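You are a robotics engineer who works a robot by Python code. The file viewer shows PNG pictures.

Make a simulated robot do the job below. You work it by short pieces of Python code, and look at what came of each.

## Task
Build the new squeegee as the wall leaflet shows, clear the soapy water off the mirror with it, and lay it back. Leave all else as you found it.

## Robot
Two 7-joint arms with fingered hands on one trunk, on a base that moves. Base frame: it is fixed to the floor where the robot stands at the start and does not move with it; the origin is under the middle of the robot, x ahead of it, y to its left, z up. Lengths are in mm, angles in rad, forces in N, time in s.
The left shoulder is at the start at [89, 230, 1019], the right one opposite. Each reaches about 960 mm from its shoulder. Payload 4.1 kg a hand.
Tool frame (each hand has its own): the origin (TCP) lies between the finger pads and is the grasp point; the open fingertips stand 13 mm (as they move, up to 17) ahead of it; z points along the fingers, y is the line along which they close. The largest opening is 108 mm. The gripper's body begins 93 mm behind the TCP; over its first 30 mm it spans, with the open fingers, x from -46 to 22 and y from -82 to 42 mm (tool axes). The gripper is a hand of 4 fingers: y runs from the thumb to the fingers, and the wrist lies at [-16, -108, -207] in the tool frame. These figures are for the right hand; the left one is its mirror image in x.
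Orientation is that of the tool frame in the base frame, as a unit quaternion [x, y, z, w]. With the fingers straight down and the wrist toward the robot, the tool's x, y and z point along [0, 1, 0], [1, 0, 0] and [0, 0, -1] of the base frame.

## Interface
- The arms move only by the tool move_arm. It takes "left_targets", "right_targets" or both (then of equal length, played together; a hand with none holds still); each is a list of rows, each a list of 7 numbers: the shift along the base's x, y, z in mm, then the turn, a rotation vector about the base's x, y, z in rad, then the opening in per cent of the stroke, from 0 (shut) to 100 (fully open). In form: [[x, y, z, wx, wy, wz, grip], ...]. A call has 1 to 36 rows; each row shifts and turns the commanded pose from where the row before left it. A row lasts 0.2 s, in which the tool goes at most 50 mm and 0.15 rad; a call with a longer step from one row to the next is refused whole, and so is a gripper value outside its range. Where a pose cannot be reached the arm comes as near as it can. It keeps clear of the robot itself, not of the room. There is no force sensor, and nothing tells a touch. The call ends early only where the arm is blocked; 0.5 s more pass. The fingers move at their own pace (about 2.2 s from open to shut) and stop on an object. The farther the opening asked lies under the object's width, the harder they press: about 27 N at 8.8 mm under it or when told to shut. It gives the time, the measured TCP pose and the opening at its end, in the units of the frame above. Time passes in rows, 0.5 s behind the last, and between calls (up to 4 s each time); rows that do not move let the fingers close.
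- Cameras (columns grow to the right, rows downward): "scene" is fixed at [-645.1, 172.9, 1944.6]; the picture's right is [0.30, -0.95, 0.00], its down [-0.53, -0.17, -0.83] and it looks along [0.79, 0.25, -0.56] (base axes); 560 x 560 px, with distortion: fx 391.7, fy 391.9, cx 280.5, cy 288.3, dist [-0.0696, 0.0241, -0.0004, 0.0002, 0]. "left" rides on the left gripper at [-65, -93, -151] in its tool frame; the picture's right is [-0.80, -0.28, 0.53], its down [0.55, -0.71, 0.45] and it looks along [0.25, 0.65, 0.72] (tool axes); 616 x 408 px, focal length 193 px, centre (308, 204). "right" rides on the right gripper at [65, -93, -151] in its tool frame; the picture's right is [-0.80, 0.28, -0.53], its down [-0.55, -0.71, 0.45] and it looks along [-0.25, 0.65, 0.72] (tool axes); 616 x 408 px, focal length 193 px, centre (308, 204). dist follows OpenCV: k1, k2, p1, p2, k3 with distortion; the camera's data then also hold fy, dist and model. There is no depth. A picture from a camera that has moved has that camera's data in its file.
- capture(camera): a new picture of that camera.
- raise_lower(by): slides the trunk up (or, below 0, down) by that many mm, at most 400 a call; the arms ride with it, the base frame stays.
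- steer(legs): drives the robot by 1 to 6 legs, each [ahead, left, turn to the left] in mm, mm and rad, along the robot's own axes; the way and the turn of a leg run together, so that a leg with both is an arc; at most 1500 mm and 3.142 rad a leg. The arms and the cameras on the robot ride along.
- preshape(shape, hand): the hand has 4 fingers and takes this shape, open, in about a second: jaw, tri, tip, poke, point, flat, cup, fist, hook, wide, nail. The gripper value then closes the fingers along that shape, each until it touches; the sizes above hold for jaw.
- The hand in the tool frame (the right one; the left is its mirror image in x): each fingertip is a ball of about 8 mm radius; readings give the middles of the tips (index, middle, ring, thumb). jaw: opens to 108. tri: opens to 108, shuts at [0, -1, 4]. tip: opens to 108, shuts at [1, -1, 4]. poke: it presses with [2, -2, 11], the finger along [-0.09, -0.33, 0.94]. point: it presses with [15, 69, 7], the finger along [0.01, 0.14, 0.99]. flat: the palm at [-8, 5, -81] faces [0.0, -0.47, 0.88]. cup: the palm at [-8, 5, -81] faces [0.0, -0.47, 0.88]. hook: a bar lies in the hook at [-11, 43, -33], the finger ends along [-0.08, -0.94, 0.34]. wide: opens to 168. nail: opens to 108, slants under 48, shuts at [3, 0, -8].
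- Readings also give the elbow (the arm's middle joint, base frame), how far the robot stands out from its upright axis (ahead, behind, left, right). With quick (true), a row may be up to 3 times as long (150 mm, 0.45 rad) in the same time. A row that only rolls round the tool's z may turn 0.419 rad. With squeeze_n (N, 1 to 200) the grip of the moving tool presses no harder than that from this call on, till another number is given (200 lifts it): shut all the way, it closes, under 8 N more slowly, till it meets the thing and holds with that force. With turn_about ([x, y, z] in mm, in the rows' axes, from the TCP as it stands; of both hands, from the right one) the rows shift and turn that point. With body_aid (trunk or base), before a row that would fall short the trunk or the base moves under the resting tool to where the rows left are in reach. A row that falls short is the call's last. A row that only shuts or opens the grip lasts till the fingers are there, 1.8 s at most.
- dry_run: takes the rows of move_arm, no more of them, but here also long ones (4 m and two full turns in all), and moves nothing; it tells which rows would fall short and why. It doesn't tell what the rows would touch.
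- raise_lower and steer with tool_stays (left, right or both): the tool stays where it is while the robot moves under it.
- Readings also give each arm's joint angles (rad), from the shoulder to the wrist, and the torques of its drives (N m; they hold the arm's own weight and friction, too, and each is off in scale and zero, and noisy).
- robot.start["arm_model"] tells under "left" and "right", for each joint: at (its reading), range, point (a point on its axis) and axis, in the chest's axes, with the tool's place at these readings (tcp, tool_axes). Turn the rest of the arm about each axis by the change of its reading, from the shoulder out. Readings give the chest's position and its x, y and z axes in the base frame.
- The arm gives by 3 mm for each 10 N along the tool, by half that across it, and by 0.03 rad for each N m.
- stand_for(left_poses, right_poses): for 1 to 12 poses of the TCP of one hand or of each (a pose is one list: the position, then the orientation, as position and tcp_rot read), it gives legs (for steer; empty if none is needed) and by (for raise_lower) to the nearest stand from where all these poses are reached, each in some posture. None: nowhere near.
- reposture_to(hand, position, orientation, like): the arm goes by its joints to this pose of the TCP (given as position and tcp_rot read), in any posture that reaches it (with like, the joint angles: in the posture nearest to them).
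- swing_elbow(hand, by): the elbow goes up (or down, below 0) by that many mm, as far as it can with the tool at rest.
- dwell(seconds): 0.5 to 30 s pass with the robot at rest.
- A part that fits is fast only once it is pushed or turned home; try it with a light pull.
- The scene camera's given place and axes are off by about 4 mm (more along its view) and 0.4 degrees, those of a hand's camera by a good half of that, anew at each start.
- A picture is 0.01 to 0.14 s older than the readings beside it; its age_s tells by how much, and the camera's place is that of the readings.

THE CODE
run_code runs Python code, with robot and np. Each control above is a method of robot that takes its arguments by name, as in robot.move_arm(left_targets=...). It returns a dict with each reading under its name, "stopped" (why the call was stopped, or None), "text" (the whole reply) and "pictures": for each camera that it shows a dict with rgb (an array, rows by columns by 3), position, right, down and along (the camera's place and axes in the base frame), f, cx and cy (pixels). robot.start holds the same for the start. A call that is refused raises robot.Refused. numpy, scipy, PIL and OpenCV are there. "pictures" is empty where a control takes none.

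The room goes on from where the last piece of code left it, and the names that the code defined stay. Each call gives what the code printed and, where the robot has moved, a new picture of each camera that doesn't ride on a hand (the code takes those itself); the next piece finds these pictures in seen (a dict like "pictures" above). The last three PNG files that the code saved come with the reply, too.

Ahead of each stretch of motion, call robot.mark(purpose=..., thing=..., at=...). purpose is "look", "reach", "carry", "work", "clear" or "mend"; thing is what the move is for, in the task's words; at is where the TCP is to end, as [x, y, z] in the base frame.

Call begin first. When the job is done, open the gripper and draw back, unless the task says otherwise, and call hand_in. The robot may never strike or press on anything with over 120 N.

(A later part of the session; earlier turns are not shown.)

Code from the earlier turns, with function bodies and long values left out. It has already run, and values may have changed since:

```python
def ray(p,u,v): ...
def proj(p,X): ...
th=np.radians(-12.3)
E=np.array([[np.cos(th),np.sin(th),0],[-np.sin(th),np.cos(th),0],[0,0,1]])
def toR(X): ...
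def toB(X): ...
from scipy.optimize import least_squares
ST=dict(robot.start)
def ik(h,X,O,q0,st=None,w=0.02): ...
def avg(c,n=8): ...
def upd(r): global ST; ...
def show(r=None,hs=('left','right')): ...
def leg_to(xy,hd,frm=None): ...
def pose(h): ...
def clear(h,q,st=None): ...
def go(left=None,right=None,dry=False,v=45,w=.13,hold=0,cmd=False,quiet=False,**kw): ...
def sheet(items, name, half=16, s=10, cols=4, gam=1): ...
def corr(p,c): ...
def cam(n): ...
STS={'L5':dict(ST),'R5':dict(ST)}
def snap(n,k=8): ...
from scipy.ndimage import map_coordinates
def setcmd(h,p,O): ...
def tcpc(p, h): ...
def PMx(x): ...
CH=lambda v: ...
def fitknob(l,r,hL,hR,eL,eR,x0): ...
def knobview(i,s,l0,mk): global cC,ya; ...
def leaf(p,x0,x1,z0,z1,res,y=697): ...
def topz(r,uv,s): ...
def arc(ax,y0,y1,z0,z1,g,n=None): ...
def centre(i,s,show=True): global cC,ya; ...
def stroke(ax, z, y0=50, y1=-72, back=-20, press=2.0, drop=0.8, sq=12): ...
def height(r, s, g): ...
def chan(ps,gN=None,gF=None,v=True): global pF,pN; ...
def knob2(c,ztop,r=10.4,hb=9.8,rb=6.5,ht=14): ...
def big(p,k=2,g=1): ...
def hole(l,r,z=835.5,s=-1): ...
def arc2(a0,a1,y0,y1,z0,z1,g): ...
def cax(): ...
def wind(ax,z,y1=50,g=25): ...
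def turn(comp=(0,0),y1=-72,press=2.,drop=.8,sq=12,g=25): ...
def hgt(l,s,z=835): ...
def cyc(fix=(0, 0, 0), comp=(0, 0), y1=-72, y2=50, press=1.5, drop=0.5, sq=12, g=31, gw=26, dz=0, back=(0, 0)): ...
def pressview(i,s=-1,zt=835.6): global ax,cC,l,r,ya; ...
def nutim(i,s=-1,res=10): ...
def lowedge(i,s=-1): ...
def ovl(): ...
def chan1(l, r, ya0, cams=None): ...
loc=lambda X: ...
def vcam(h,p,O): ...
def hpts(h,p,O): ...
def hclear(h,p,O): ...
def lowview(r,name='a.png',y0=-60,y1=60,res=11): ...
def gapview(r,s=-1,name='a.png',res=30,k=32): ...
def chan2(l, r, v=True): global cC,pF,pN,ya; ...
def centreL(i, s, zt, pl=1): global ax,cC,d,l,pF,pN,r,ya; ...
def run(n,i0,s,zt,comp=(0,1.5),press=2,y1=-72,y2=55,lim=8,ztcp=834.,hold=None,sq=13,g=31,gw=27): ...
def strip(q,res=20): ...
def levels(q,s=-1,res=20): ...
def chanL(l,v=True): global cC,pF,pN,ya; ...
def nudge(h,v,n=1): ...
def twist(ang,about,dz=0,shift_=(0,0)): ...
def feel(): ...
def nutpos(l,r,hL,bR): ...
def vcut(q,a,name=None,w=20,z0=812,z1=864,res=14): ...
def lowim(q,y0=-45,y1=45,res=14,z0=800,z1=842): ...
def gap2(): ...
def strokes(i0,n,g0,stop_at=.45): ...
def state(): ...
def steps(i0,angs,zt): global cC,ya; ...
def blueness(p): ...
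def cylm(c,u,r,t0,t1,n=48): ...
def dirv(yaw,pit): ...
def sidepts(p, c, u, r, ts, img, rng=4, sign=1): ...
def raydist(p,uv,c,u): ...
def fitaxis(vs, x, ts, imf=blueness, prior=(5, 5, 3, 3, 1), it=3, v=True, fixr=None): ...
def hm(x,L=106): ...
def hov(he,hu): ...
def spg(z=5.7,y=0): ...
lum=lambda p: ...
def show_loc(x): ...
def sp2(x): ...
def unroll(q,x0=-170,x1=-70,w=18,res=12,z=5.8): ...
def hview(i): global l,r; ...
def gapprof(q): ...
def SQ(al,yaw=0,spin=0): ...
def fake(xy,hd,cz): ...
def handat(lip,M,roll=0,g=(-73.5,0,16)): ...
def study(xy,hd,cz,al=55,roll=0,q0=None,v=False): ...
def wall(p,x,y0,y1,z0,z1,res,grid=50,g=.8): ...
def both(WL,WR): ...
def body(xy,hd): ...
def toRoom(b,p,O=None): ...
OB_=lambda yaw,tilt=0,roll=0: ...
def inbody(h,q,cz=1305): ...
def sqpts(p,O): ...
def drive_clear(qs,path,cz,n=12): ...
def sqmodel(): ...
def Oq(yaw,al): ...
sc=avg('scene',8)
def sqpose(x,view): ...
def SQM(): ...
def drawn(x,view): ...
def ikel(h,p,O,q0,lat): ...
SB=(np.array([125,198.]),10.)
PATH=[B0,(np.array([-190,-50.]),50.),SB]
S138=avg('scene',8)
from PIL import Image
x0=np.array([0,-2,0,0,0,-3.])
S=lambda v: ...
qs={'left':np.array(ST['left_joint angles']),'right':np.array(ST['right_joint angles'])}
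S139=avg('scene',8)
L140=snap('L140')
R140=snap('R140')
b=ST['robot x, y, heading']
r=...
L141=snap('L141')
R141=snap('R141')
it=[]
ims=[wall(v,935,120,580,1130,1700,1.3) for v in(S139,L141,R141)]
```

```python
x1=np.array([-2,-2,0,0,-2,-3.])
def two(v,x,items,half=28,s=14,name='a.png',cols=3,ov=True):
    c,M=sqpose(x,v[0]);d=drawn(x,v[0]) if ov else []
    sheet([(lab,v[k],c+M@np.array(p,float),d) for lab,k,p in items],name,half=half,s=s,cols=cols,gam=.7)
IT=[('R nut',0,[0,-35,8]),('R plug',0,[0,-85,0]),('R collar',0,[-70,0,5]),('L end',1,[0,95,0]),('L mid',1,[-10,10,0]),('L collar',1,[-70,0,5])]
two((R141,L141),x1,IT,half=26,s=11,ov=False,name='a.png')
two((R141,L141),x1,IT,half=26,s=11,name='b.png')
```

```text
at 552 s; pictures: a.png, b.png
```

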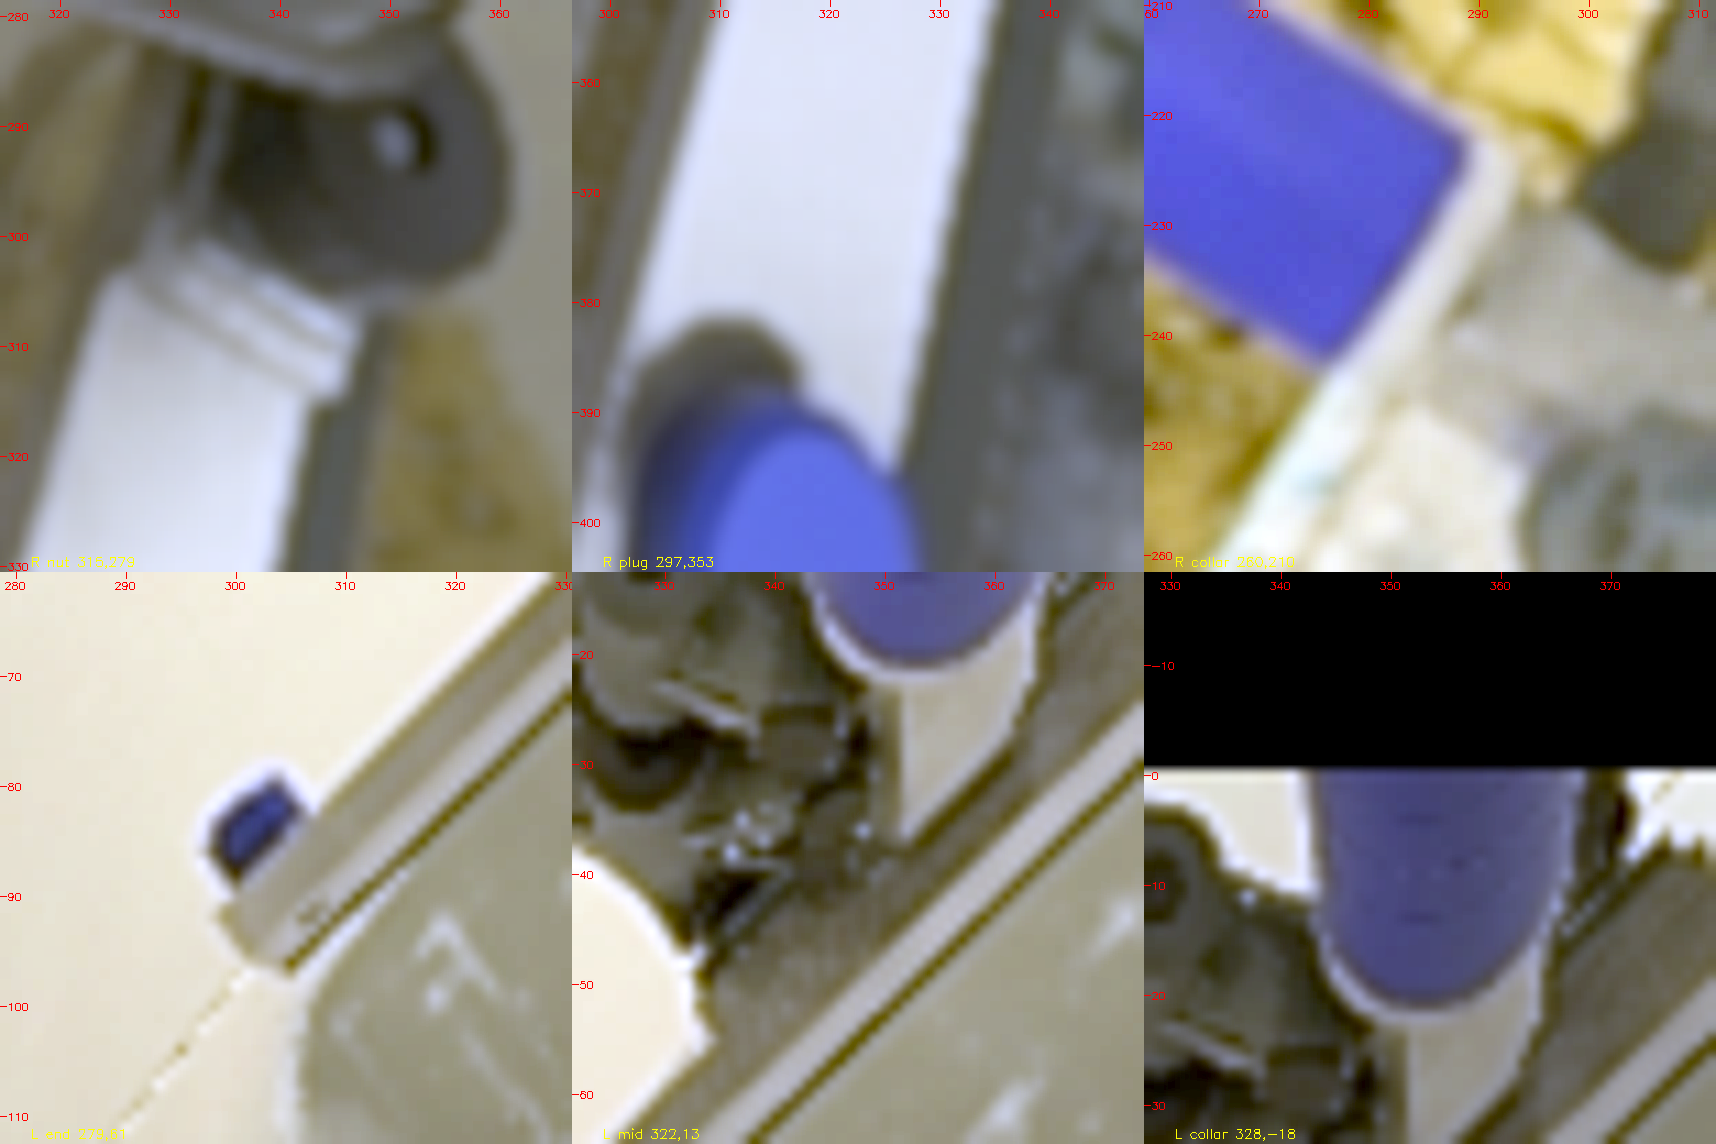

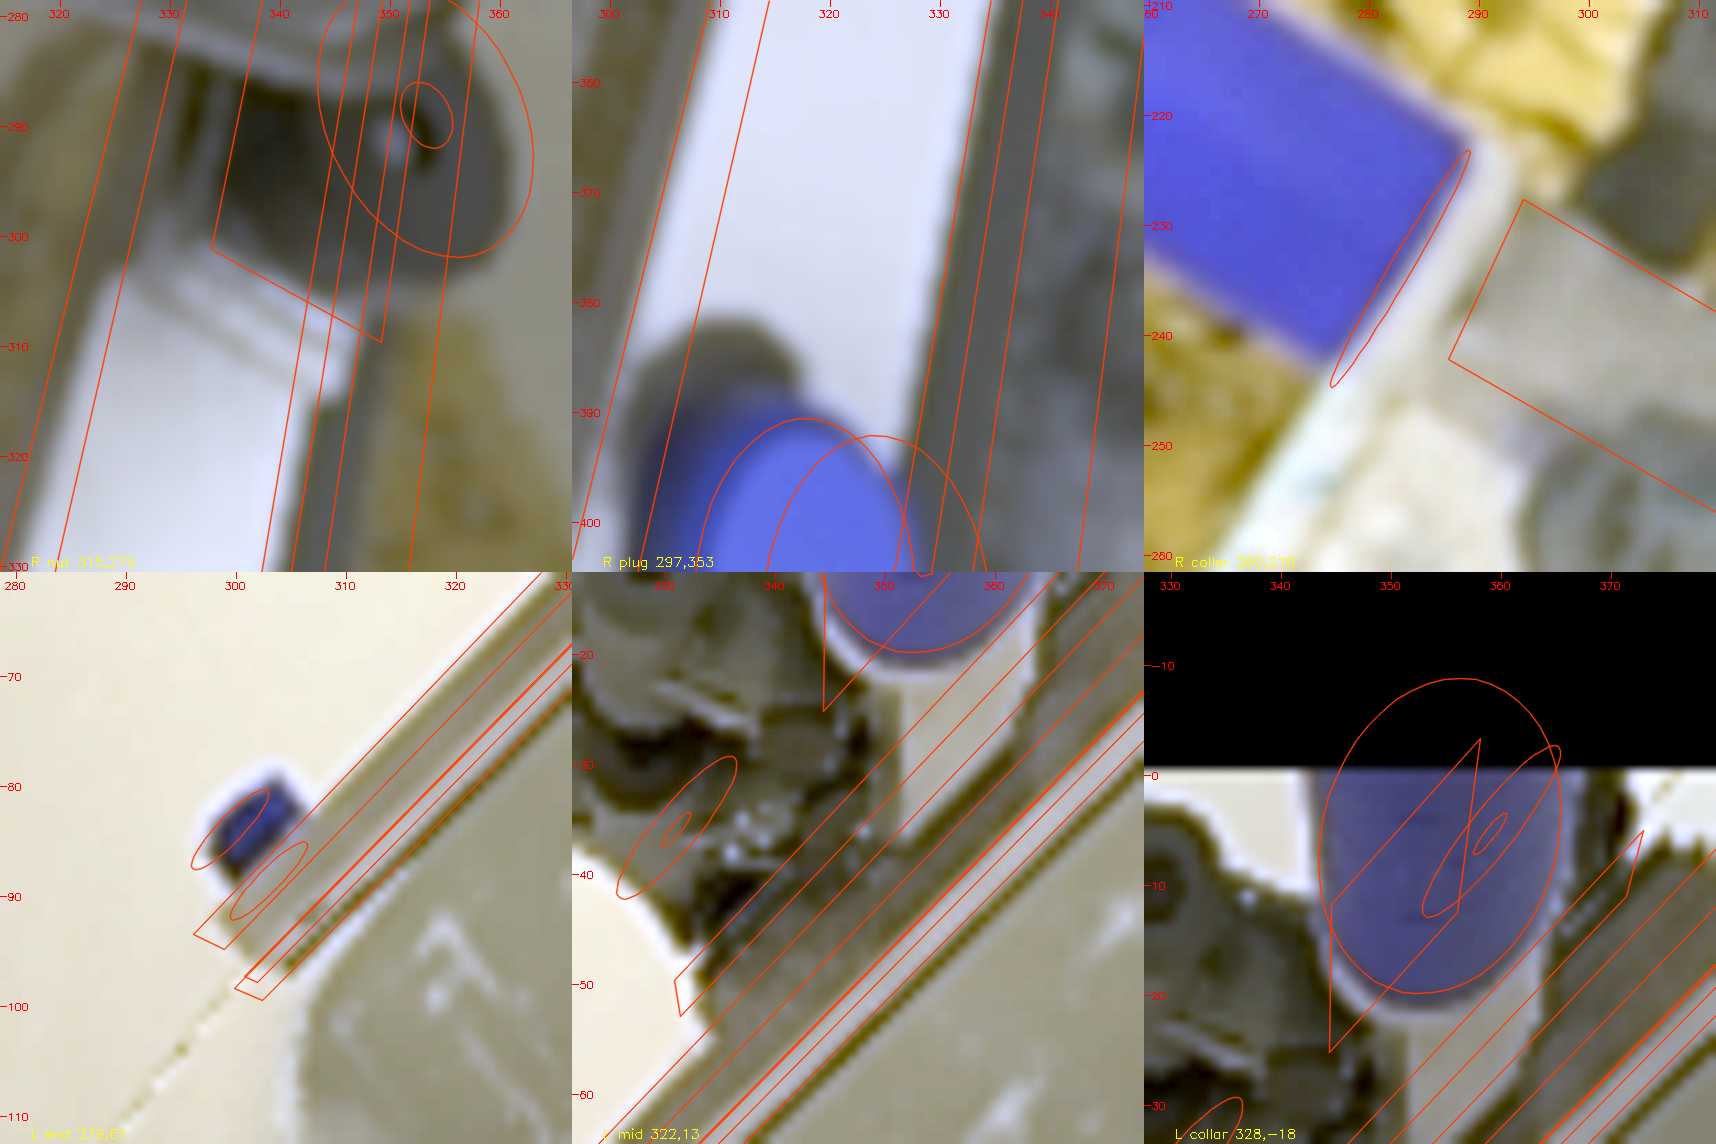

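```python
from scipy.ndimage import gaussian_filter1d
def edges(v,a,b,pol,n=12,w=2.5,ch='lum'):
    # sub-pixel edge along image segment a->b; pol=+1: value rises along the normal (d rotated: (dy,-dx))
    a=np.array(a,float);b=np.array(b,float);d=(b-a)/np.linalg.norm(b-a);nr=np.array([d[1],-d[0]]);I=v['rgb'].astype(float)
    I=I[...,:2].mean(2) if ch=='lum' else (I[...,2]+4)/(I[...,0]+I[...,1]+8) if ch=='blue' else ch(I)
    s=np.arange(-w-1.5,w+1.51,.1);out=[]
    for t in np.linspace(0,1,n):
        c=a+(b-a)*t;P=c+s[:,None,None]*nr+np.linspace(-1.5,1.5,7)[None,:,None]*d
        pr=map_coordinates(I,[P[...,1],P[...,0]],order=3,mode='nearest').mean(1);g=gaussian_filter1d(pr,4,order=1)*pol;g[np.abs(s)>w]=-1e9;k=g.argmax()
        if abs(s[k])<w-.15: out.append(c+s[k]*nr)
    return np.array(out)
def lres(v,uv,A,B):
    q=proj(v,toB(np.array([A,B])));d=q[1]-q[0];d/=np.linalg.norm(d);return (uv-q[0])@np.array([d[1],-d[0]])
def cres(v,uv,c,u,r):
    out=[]
    for p in uv:
        o,d=ray(v,*p);o=toR(o);d=toR(d);n=np.cross(d,u);n/=np.linalg.norm(n);out.append((abs((c-o)@n)-r)*193/np.linalg.norm(np.cross(c-o,u))*np.linalg.norm(np.cross(d,u)))
    return np.array(out)
ER={'tl':edges(R141,(323.5,306),(303,379),1),'tr':edges(R141,(342.2,318),(326.8,390),-1),'lip':edges(R141,(351.2,309),(346.5,332),1),
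    'h1':edges(R141,(203,164),(282,218),-1,w=4),'h2':edges(R141,(190,191),(270,240),-1,w=4,ch=lambda I:I[...,0]+I[...,1]),'col':edges(R141,(288,226),(278,241),1,n=5)}
ER['h1']=edges(R141,(225,178),(284,219),1,w=4,ch=lambda I:I[...,0]+I[...,1])
EL={'top':edges(L141,(309,80.3),(328,61.5),1),'lip':edges(L141,(310,93.3),(385,20),1,n=24,w=2)}
for k in ER: print(k,len(ER[k]),np.std(np.polyval(np.polyfit(ER[k][:,1],ER[k][:,0],1),ER[k][:,1])-ER[k][:,0]).round(2))
sheet([('R',R141,(325,345),[p for k in ER for p in ER[k]]),('R',R141,(240,205),[p for k in ER for p in ER[k]]),('L',L141,(345,55),[p for k in EL for p in EL[k]])],'a.png',half=56,s=5,cols=3,gam=.7)
```

```text
tl 12 0.06
tr 12 0.05
lip 12 0.17
h1 12 0.29
h2 12 1.73
col 5 0.23
at 552 s; pictures: a.png
```

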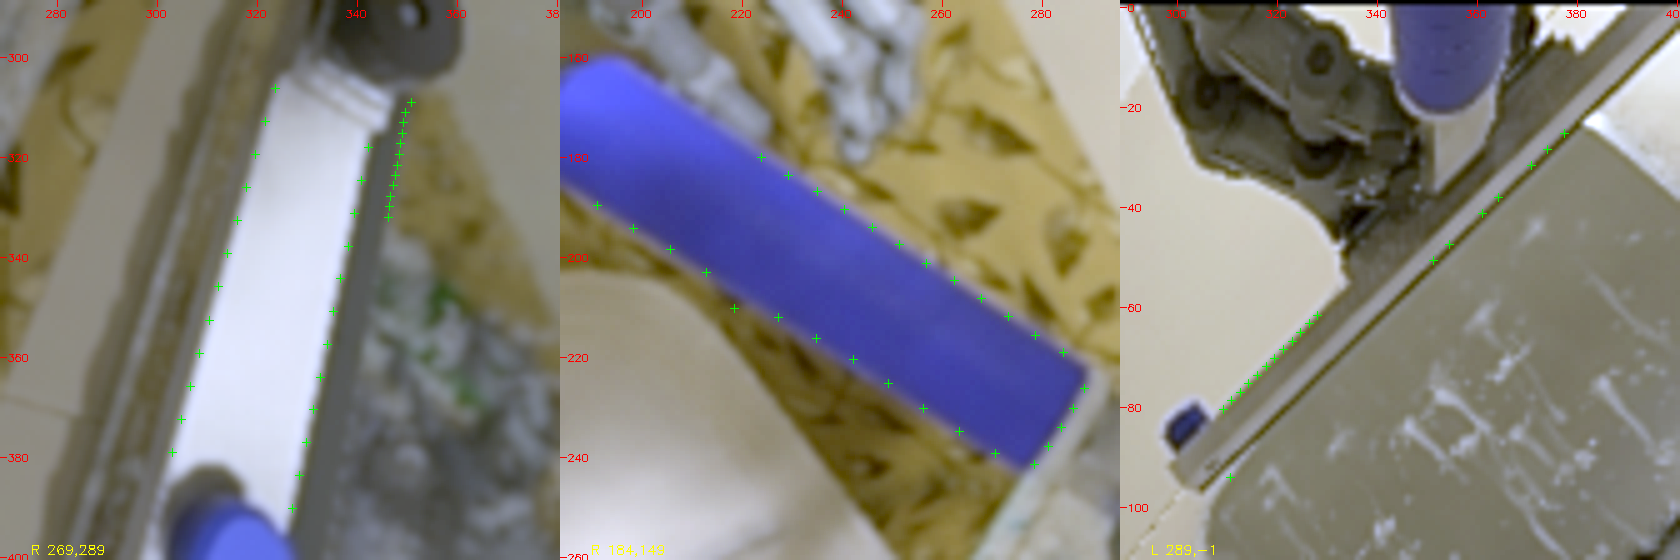

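```python
bl=lambda I:(I[...,2]+3)/(I[...,0]+I[...,1]+I[...,2]+9)
ER['h1']=edges(R141,(200,162),(284,219),-1,w=4,ch=bl);ER['h2']=edges(R141,(188,189),(272,241),1,w=4,ch=bl)
EL={'top':edges(L141,(309,80.3),(328,61.5),1),'uf':edges(L141,(309,91.6),(385,19.5),1,n=24,w=2),'lip':edges(L141,(312,90.6),(380,25.7),-1,n=24,w=2),'ub':edges(L141,(337,60),(385,13),-1,n=16,w=2)}
for D in(ER,EL):
  for k in D: print(k,len(D[k]),np.std(np.polyval(np.polyfit(D[k][:,1],D[k][:,0],1),D[k][:,1])-D[k][:,0]).round(2),np.polyfit(D[k][:,1],D[k][:,0],1).round(3).tolist())
def fsq(x,det=False):
    c,M=sqpose(x[:6],R141);S=lambda *v:c+M@np.array(v,float);L=corr(L141,x[6:12]);lx,lz,hw,rr,hz=x[12:17]
    ln=lambda v,uv,X,Z:lres(v,uv,S(X,-100,Z),S(X,100,Z))
    o={'tl':ln(R141,ER['tl'],-hw,0)/.3,'tr':ln(R141,ER['tr'],hw,0)/.3,'lip':ln(R141,ER['lip'],lx,lz)/.4,
       'h':cres(R141,np.r_[ER['h1'],ER['h2']],S(-120,0,hz),M[:,0],rr)/.5,'stud':(proj(R141,toB(S(0,-24,22.6)))[0]-[351.3,291.3])/.3,
       'col':(proj(R141,toB(S(-73.5,0,hz)))[0]-[282.6,233])/.6,
       'Ltop':ln(L,EL['top'],-hw,0)/.3,'Luf':ln(L,EL['uf'],hw,-9.2)/.4,'Lub':ln(L,EL['ub'],-hw,-9.2)/.4,'Llip':ln(L,EL['lip'],lx,lz)/.4,
       'Lplug':(proj(L,toB(S(-2,99,4.8)))[0]-[301.8,84.3])/.4,'Lend':(proj(L,toB(S(-hw,111,0)))[0]-[298,91.3])/.5,
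       'prior':np.r_[x[6:12]/[1.2,1.2,1.2,4,4,4],(hw-11)/.3,(rr-11.7)/.3,(hz-5.7)/.5]}
    if det: return {k:np.round([v.mean(),np.sqrt((v**2).mean())],2).tolist() for k,v in o.items()}
    return np.concatenate(list(o.values()))
s=least_squares(fsq,np.r_[x1,np.zeros(6),20,-8,11,11.7,5.7],loss='soft_l1');xs=s.x;print(xs.round(2).tolist());print(fsq(xs,True));print(np.sqrt(np.diag(np.linalg.inv(s.jac.T@s.jac))).round(2).tolist())
two((R141,corr(L141,xs[6:12])),xs[:6],IT,half=26,s=11,name='b.png')
```

```text
tl 12 0.06 [-0.282, 409.67]
tr 12 0.05 [-0.209, 408.351]
lip 12 0.17 [-0.185, 407.202]
h1 12 2.28 [1.527, -49.415]
h2 12 1.78 [1.551, -102.573]
col 5 0.23 [-0.659, 437.667]
top 12 0.05 [-1.002, 389.504]
uf 24 0.1 [-1.027, 402.932]
lip 24 0.08 [-1.032, 405.42]
ub 16 0.08 [-1.012, 397.734]
[-2.23, -1.98, 0.24, 0.95, -1.29, -5.56, -0.39, 0.65, -1.2, -1.65, 0.95, -2.06, 21.94, -9.03, 10.02, 11.81, 5.46]
{'tl': [0.03, 0.31], 'tr': [0.01, 0.16], 'lip': [-0.02, 0.43], 'h': [0.53, 2.17], 'stud': [-0.05, 0.41], 'col': [0.18, 0.66], 'Ltop': [1.65, 1.69], 'Luf': [-0.32, 0.72], 'Lub': [-0.67, 0.75], 'Llip': [-0.04, 0.57], 'Lplug': [0.27, 0.68], 'Lend': [-0.11, 1.05], 'prior': [-0.54, 1.2]}
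[0.74, 0.67, 1.12, 0.26, 0.35, 0.2, 1.05, 1.31, 1.84, 3.71, 3.51, 3.87, 0.26, 0.22, 0.11, 0.19, 0.52]
at 552 s; pictures: b.png
```

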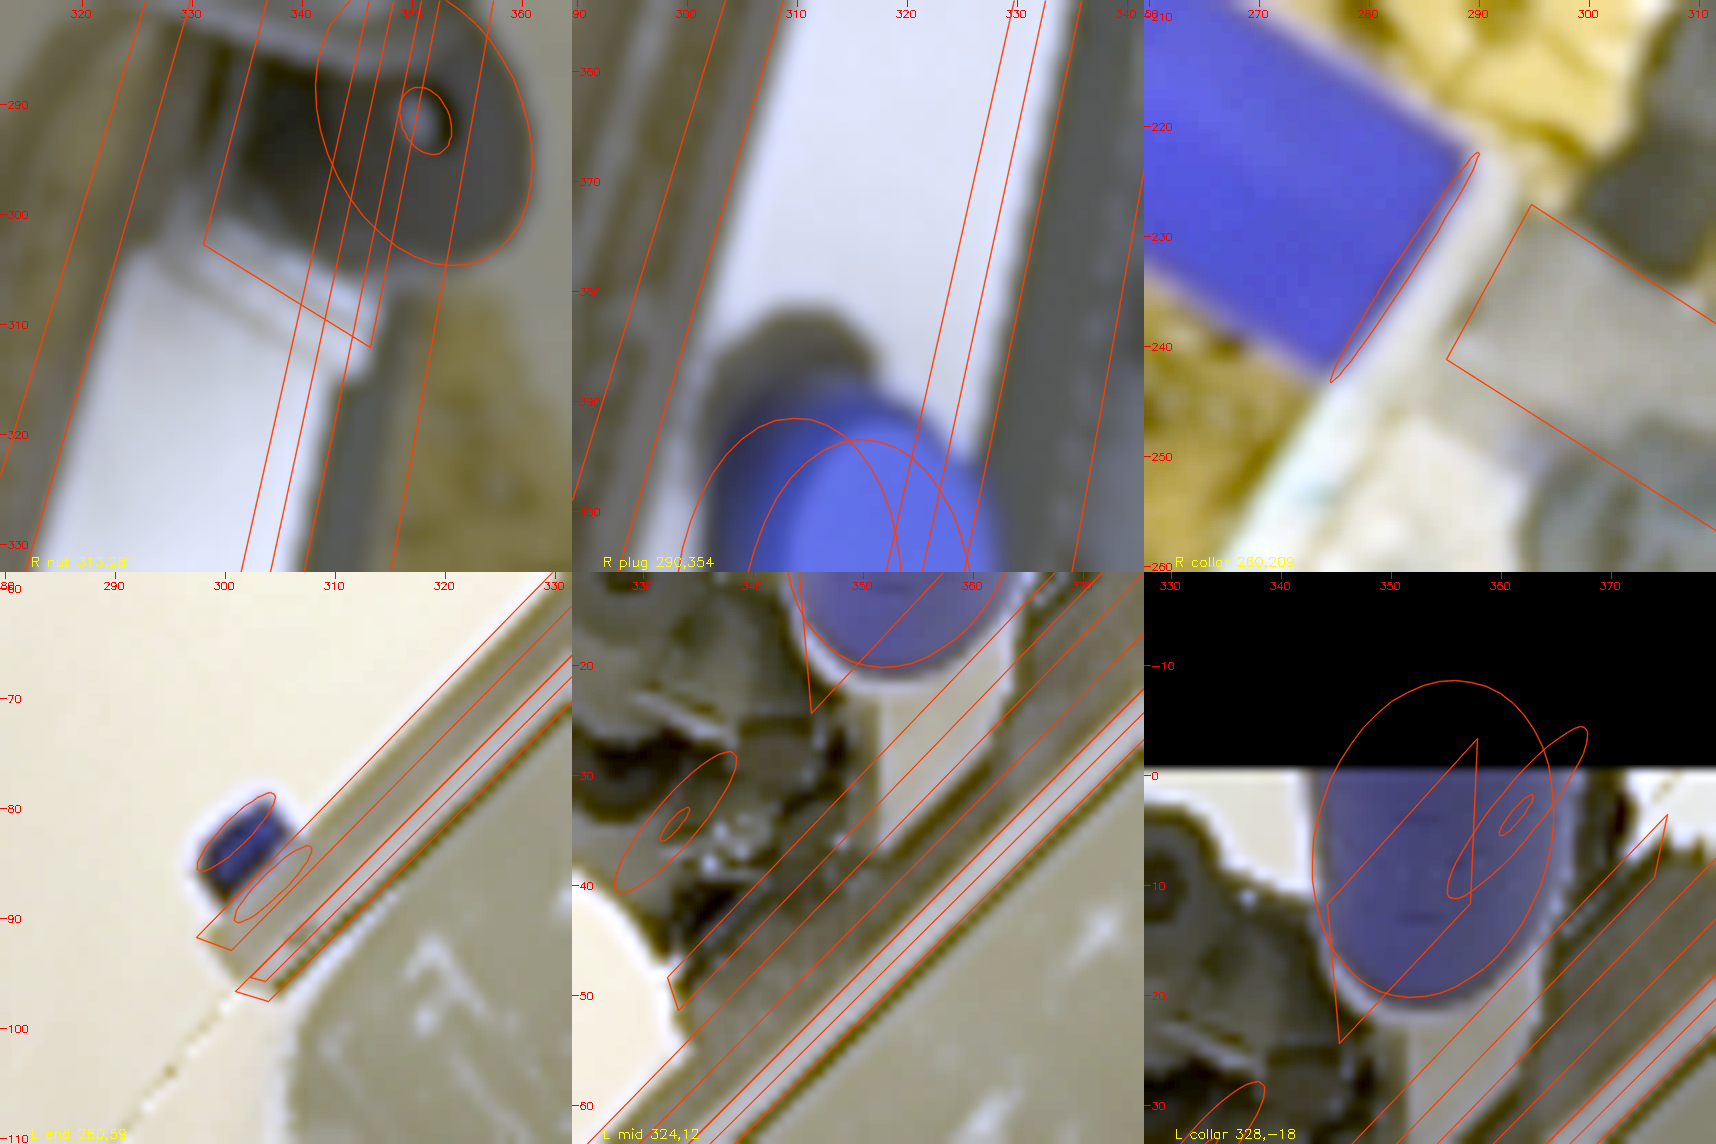

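```python
LIP=np.array([21.9,0,-9.0])
def inhand(x,view):
    c,M=sqpose(x[:6],view);p,O=tcpc(view,'right');return O.T@(c-p),O.T@M
IH=inhand(xs,R141)
def forlip(lip,al,yaw=0,spin=0):
    M=SQ(al,yaw,spin);O=M@IH[1].T;return np.array(lip,float)-M@LIP-O@IH[0],O
def sqnow(p=None,O=None):
    if p is None: p,O=pose('right')
    M=O@IH[1];return p+O@IH[0],M
def lipnow():
    c,M=sqnow();a,b=[c+M@(LIP+[0,s*111,0]) for s in(1,-1)]
    print('lip L',a,'R',b,'mid',(a+b)/2,'alpha',np.degrees(np.arctan2(M[0,0],M[2,0])).round(1));return a,b
lipnow();print(tcpc(R141,'right')[0],pose('right')[0])
W=[(*forlip([885,380,1615],50),0)]
go(right=W,cmd=True,dry=True)
W2=W+[(*forlip([937,380,1622],50),0),(*forlip([937,380,1400],52),0),(*forlip([937,380,1195],58),0)]
go(right=W2,cmd=True,dry=True,v=50)
q=np.array(ST['right_joint angles'])
for lip,al in[([885,380,1615],50),([937,380,1622],50),([937,380,1500],50),([937,380,1400],52),([937,380,1300],55),([937,380,1195],58),([937,303,1622],50),([937,303,1400],52),([937,303,1195],58)]:
    p,O=forlip(lip,al);q,e=ik('right',toB(p),E.T@O,q,w=.004);print(lip,p.round(),q.round(2).tolist(),round(e,4),clear('right',q))
```

```text
lip L [ 695.7  411.3 1404. ] R [ 716.4  190.8 1388.4] mid [ 706.   301.1 1396.2] alpha 57.1
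[ 635.3  298.6 1371.1] [ 635.9  298.8 1372.4]
right model end q [1.81, 0.56, -0.85, 1.37, 1.49, -1.34, -0.44] err 0.0 elbow [ 618.    5. 1580.] min clear (100, 'fing', 'front', [818.0, 383.0, 1583.0])
7 rows ['every row is in reach']
right model end q [1.23, 0.46, -1.07, 1.42, 1.17, -0.92, -0.5] err 0.0 elbow [ 628.  -23. 1340.] min clear (46, 'fing', 'front', [867.0, 383.0, 1172.0])
16 rows ['every row is in reach']
[885, 380, 1615] [ 818.  383. 1583.] [1.8, 0.55, -0.81, 1.37, 1.46, -1.36, -0.45] 0.0 (100, 'fing', 'front')
[937, 380, 1622] [ 870.  383. 1590.] [1.85, 0.47, -0.82, 1.09, 1.49, -1.35, -0.64] 0.0 (48, 'fing', 'front')
[937, 380, 1500] [ 870.  383. 1468.] [1.61, 0.52, -0.87, 1.39, 1.35, -1.22, -0.51] 0.0 (48, 'fing', 'front')
[937, 380, 1400] [ 869.  383. 1370.] [1.46, 0.52, -0.92, 1.48, 1.26, -1.14, -0.46] 0.0 (47, 'fing', 'front')
[937, 380, 1300] [ 868.  383. 1273.] [1.33, 0.49, -0.97, 1.49, 1.19, -1.05, -0.47] 0.0 (47, 'fing', 'front')
[937, 380, 1195] [ 867.  383. 1172.] [1.21, 0.44, -1.03, 1.42, 1.15, -0.95, -0.52] 0.0 (46, 'fing', 'front')
[937, 303, 1622] [ 870.  306. 1590.] [1.76, 0.64, -0.75, 1.28, 1.52, -1.4, -0.63] 0.0 (48, 'fing', 'front')
[937, 303, 1400] [ 869.  306. 1370.] [1.36, 0.67, -0.84, 1.64, 1.3, -1.19, -0.5] 0.0 (47, 'fing', 'front')
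[937, 303, 1195] [ 867.  306. 1172.] [1.1, 0.59, -0.95, 1.58, 1.18, -0.99, -0.57] 0.0 (46, 'fing', 'front')
at 552 s; pictures: scene
```

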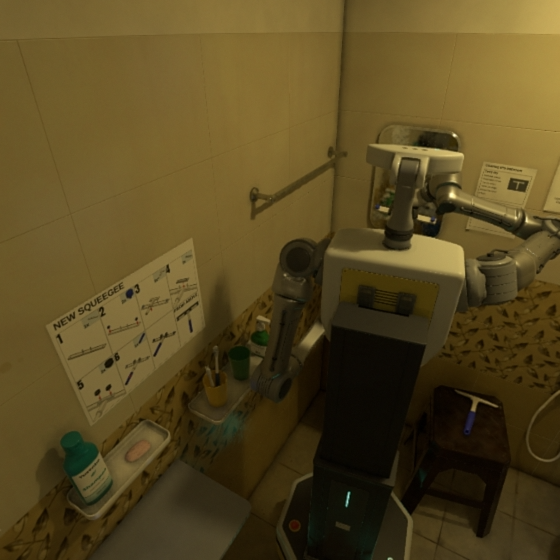

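```python
robot.mark(purpose='carry',thing='squeegee to the top of the mirror',at=[float(v) for v in toB(W[0][0])])
go(right=W,cmd=True,v=40,hold=1)
lipnow();print(ST['right_fingertips'],ST['chest position'])
L142=snap('L142');R142=snap('R142')
Image.fromarray(big(L142,5,.7)[0:1150,1300:2600]).save('a.png')
Image.fromarray(big(R142,2.5,.7)).save('b.png')
```

```text
right at [ 818.   383.7 1581.9] err [-0.4  1.1 -0.7] rot err deg [-0.1 -0.1 -0.1] gap 10.1 q [1.812, 0.571, -0.841, 1.396, 1.48, -1.344, -0.424] clear (104, 'fing', 'front')
["right joints allow a turn about the tool's z of: [3.142, -0.873]"]
lip L [ 884.6  492.  1614.3] R [ 884.4  270.  1614.6] mid [ 884.5  381.  1614.4] alpha 49.9
[[7.8, 12.2, 4.4], [-9.0, 11.7, 4.1], [-27.6, 10.3, 0.5], [-0.4, -15.7, 2.9]] [172.9, 166.3, 1425.4]
at 555 s; pictures: scene, a.png, b.png
```

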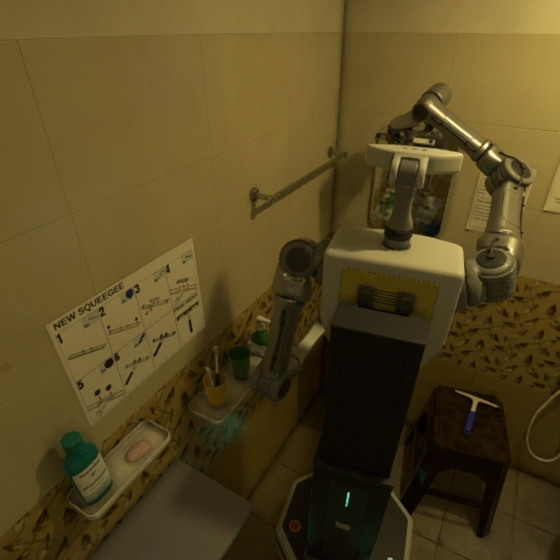

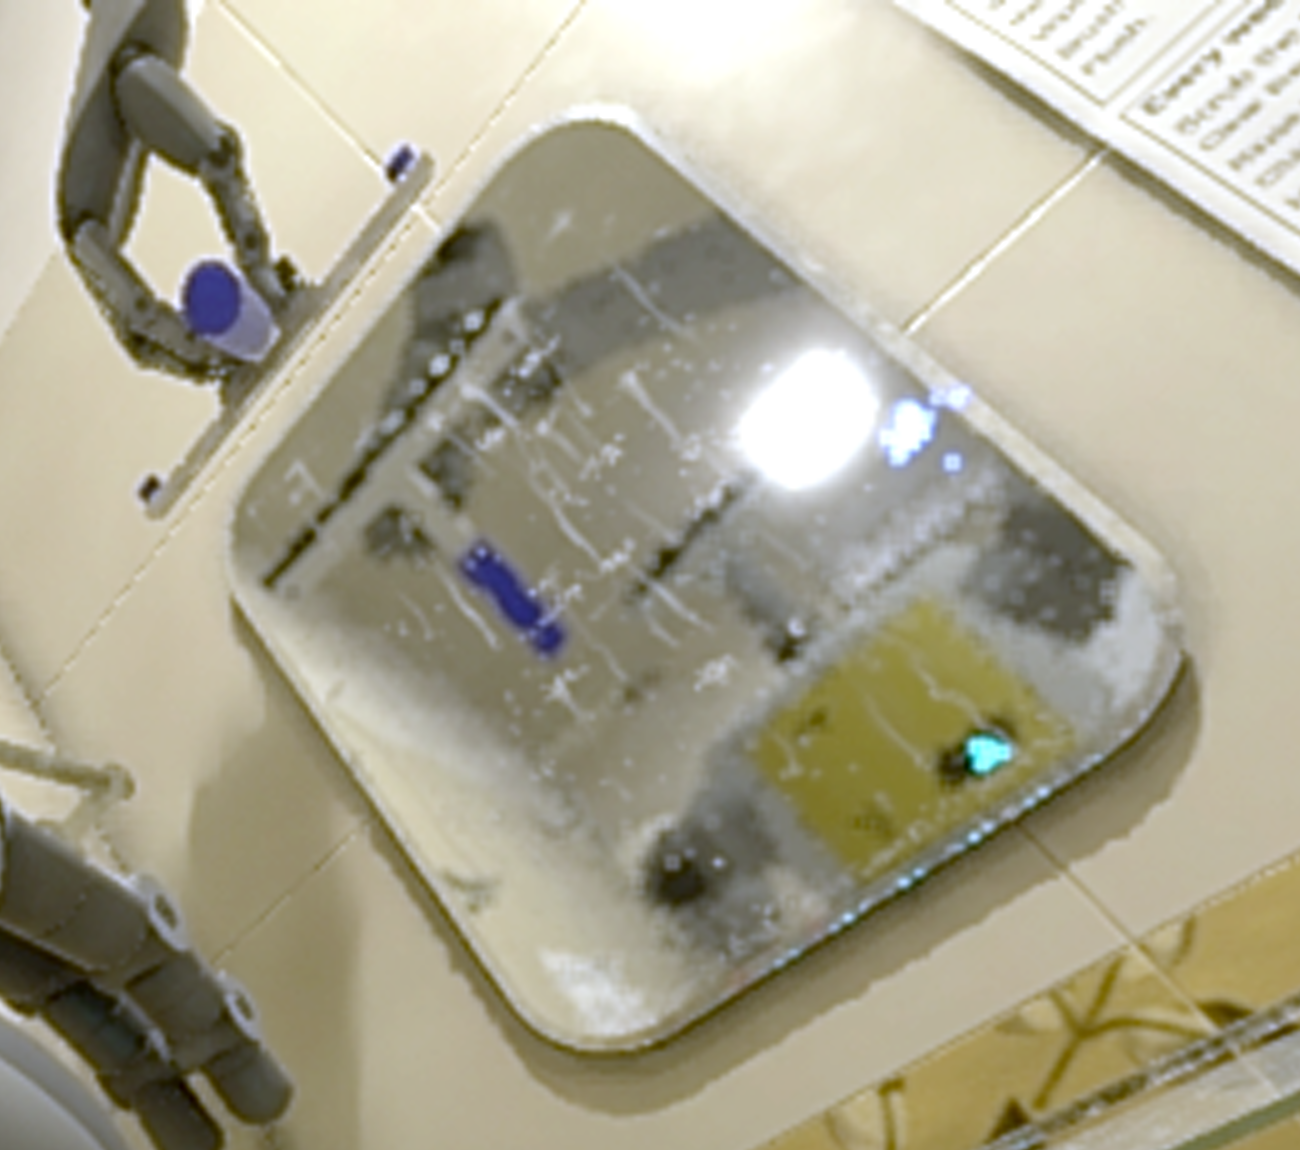

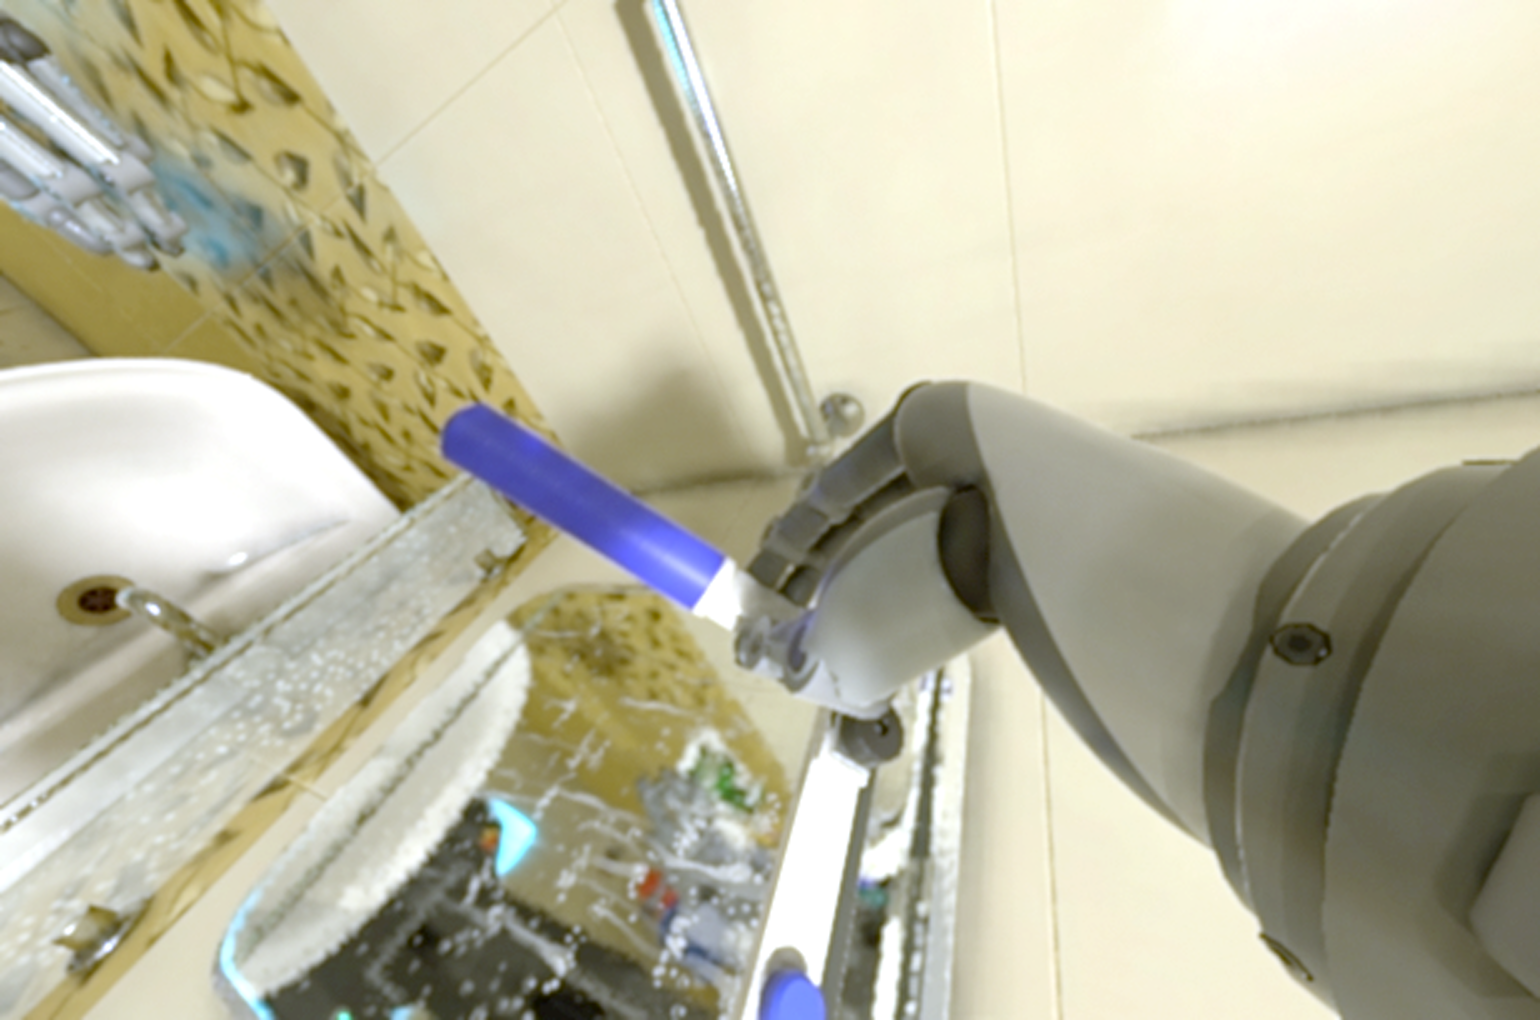

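```python
ims=[wall(v,935,160,520,1160,1680,2.2) for v in(L142,R142)]
Image.fromarray(np.hstack(ims)).save('a.png')
c,M=sqpose(xs[:6],R142);d=drawn(xs[:6],R142)
sheet([('L+',L142,c+M@[0,95,0],[]),('L-',L142,c+M@[0,-95,0],[]),('Lgrip',L142,c+M@[-50,0,0],[]),('L+',L142,c+M@[0,95,0],d),('L-',L142,c+M@[0,-95,0],d),('Lgrip',L142,c+M@[-50,0,0],d)],'b.png',half=18,s=15,cols=3,gam=.7)
sheet([('R',R142,(355,335),[]),('R',R142,(345,335),d)],'c.png',half=74,s=6,cols=2,gam=.7)
```

```text
at 555 s; pictures: a.png, b.png, c.png
```

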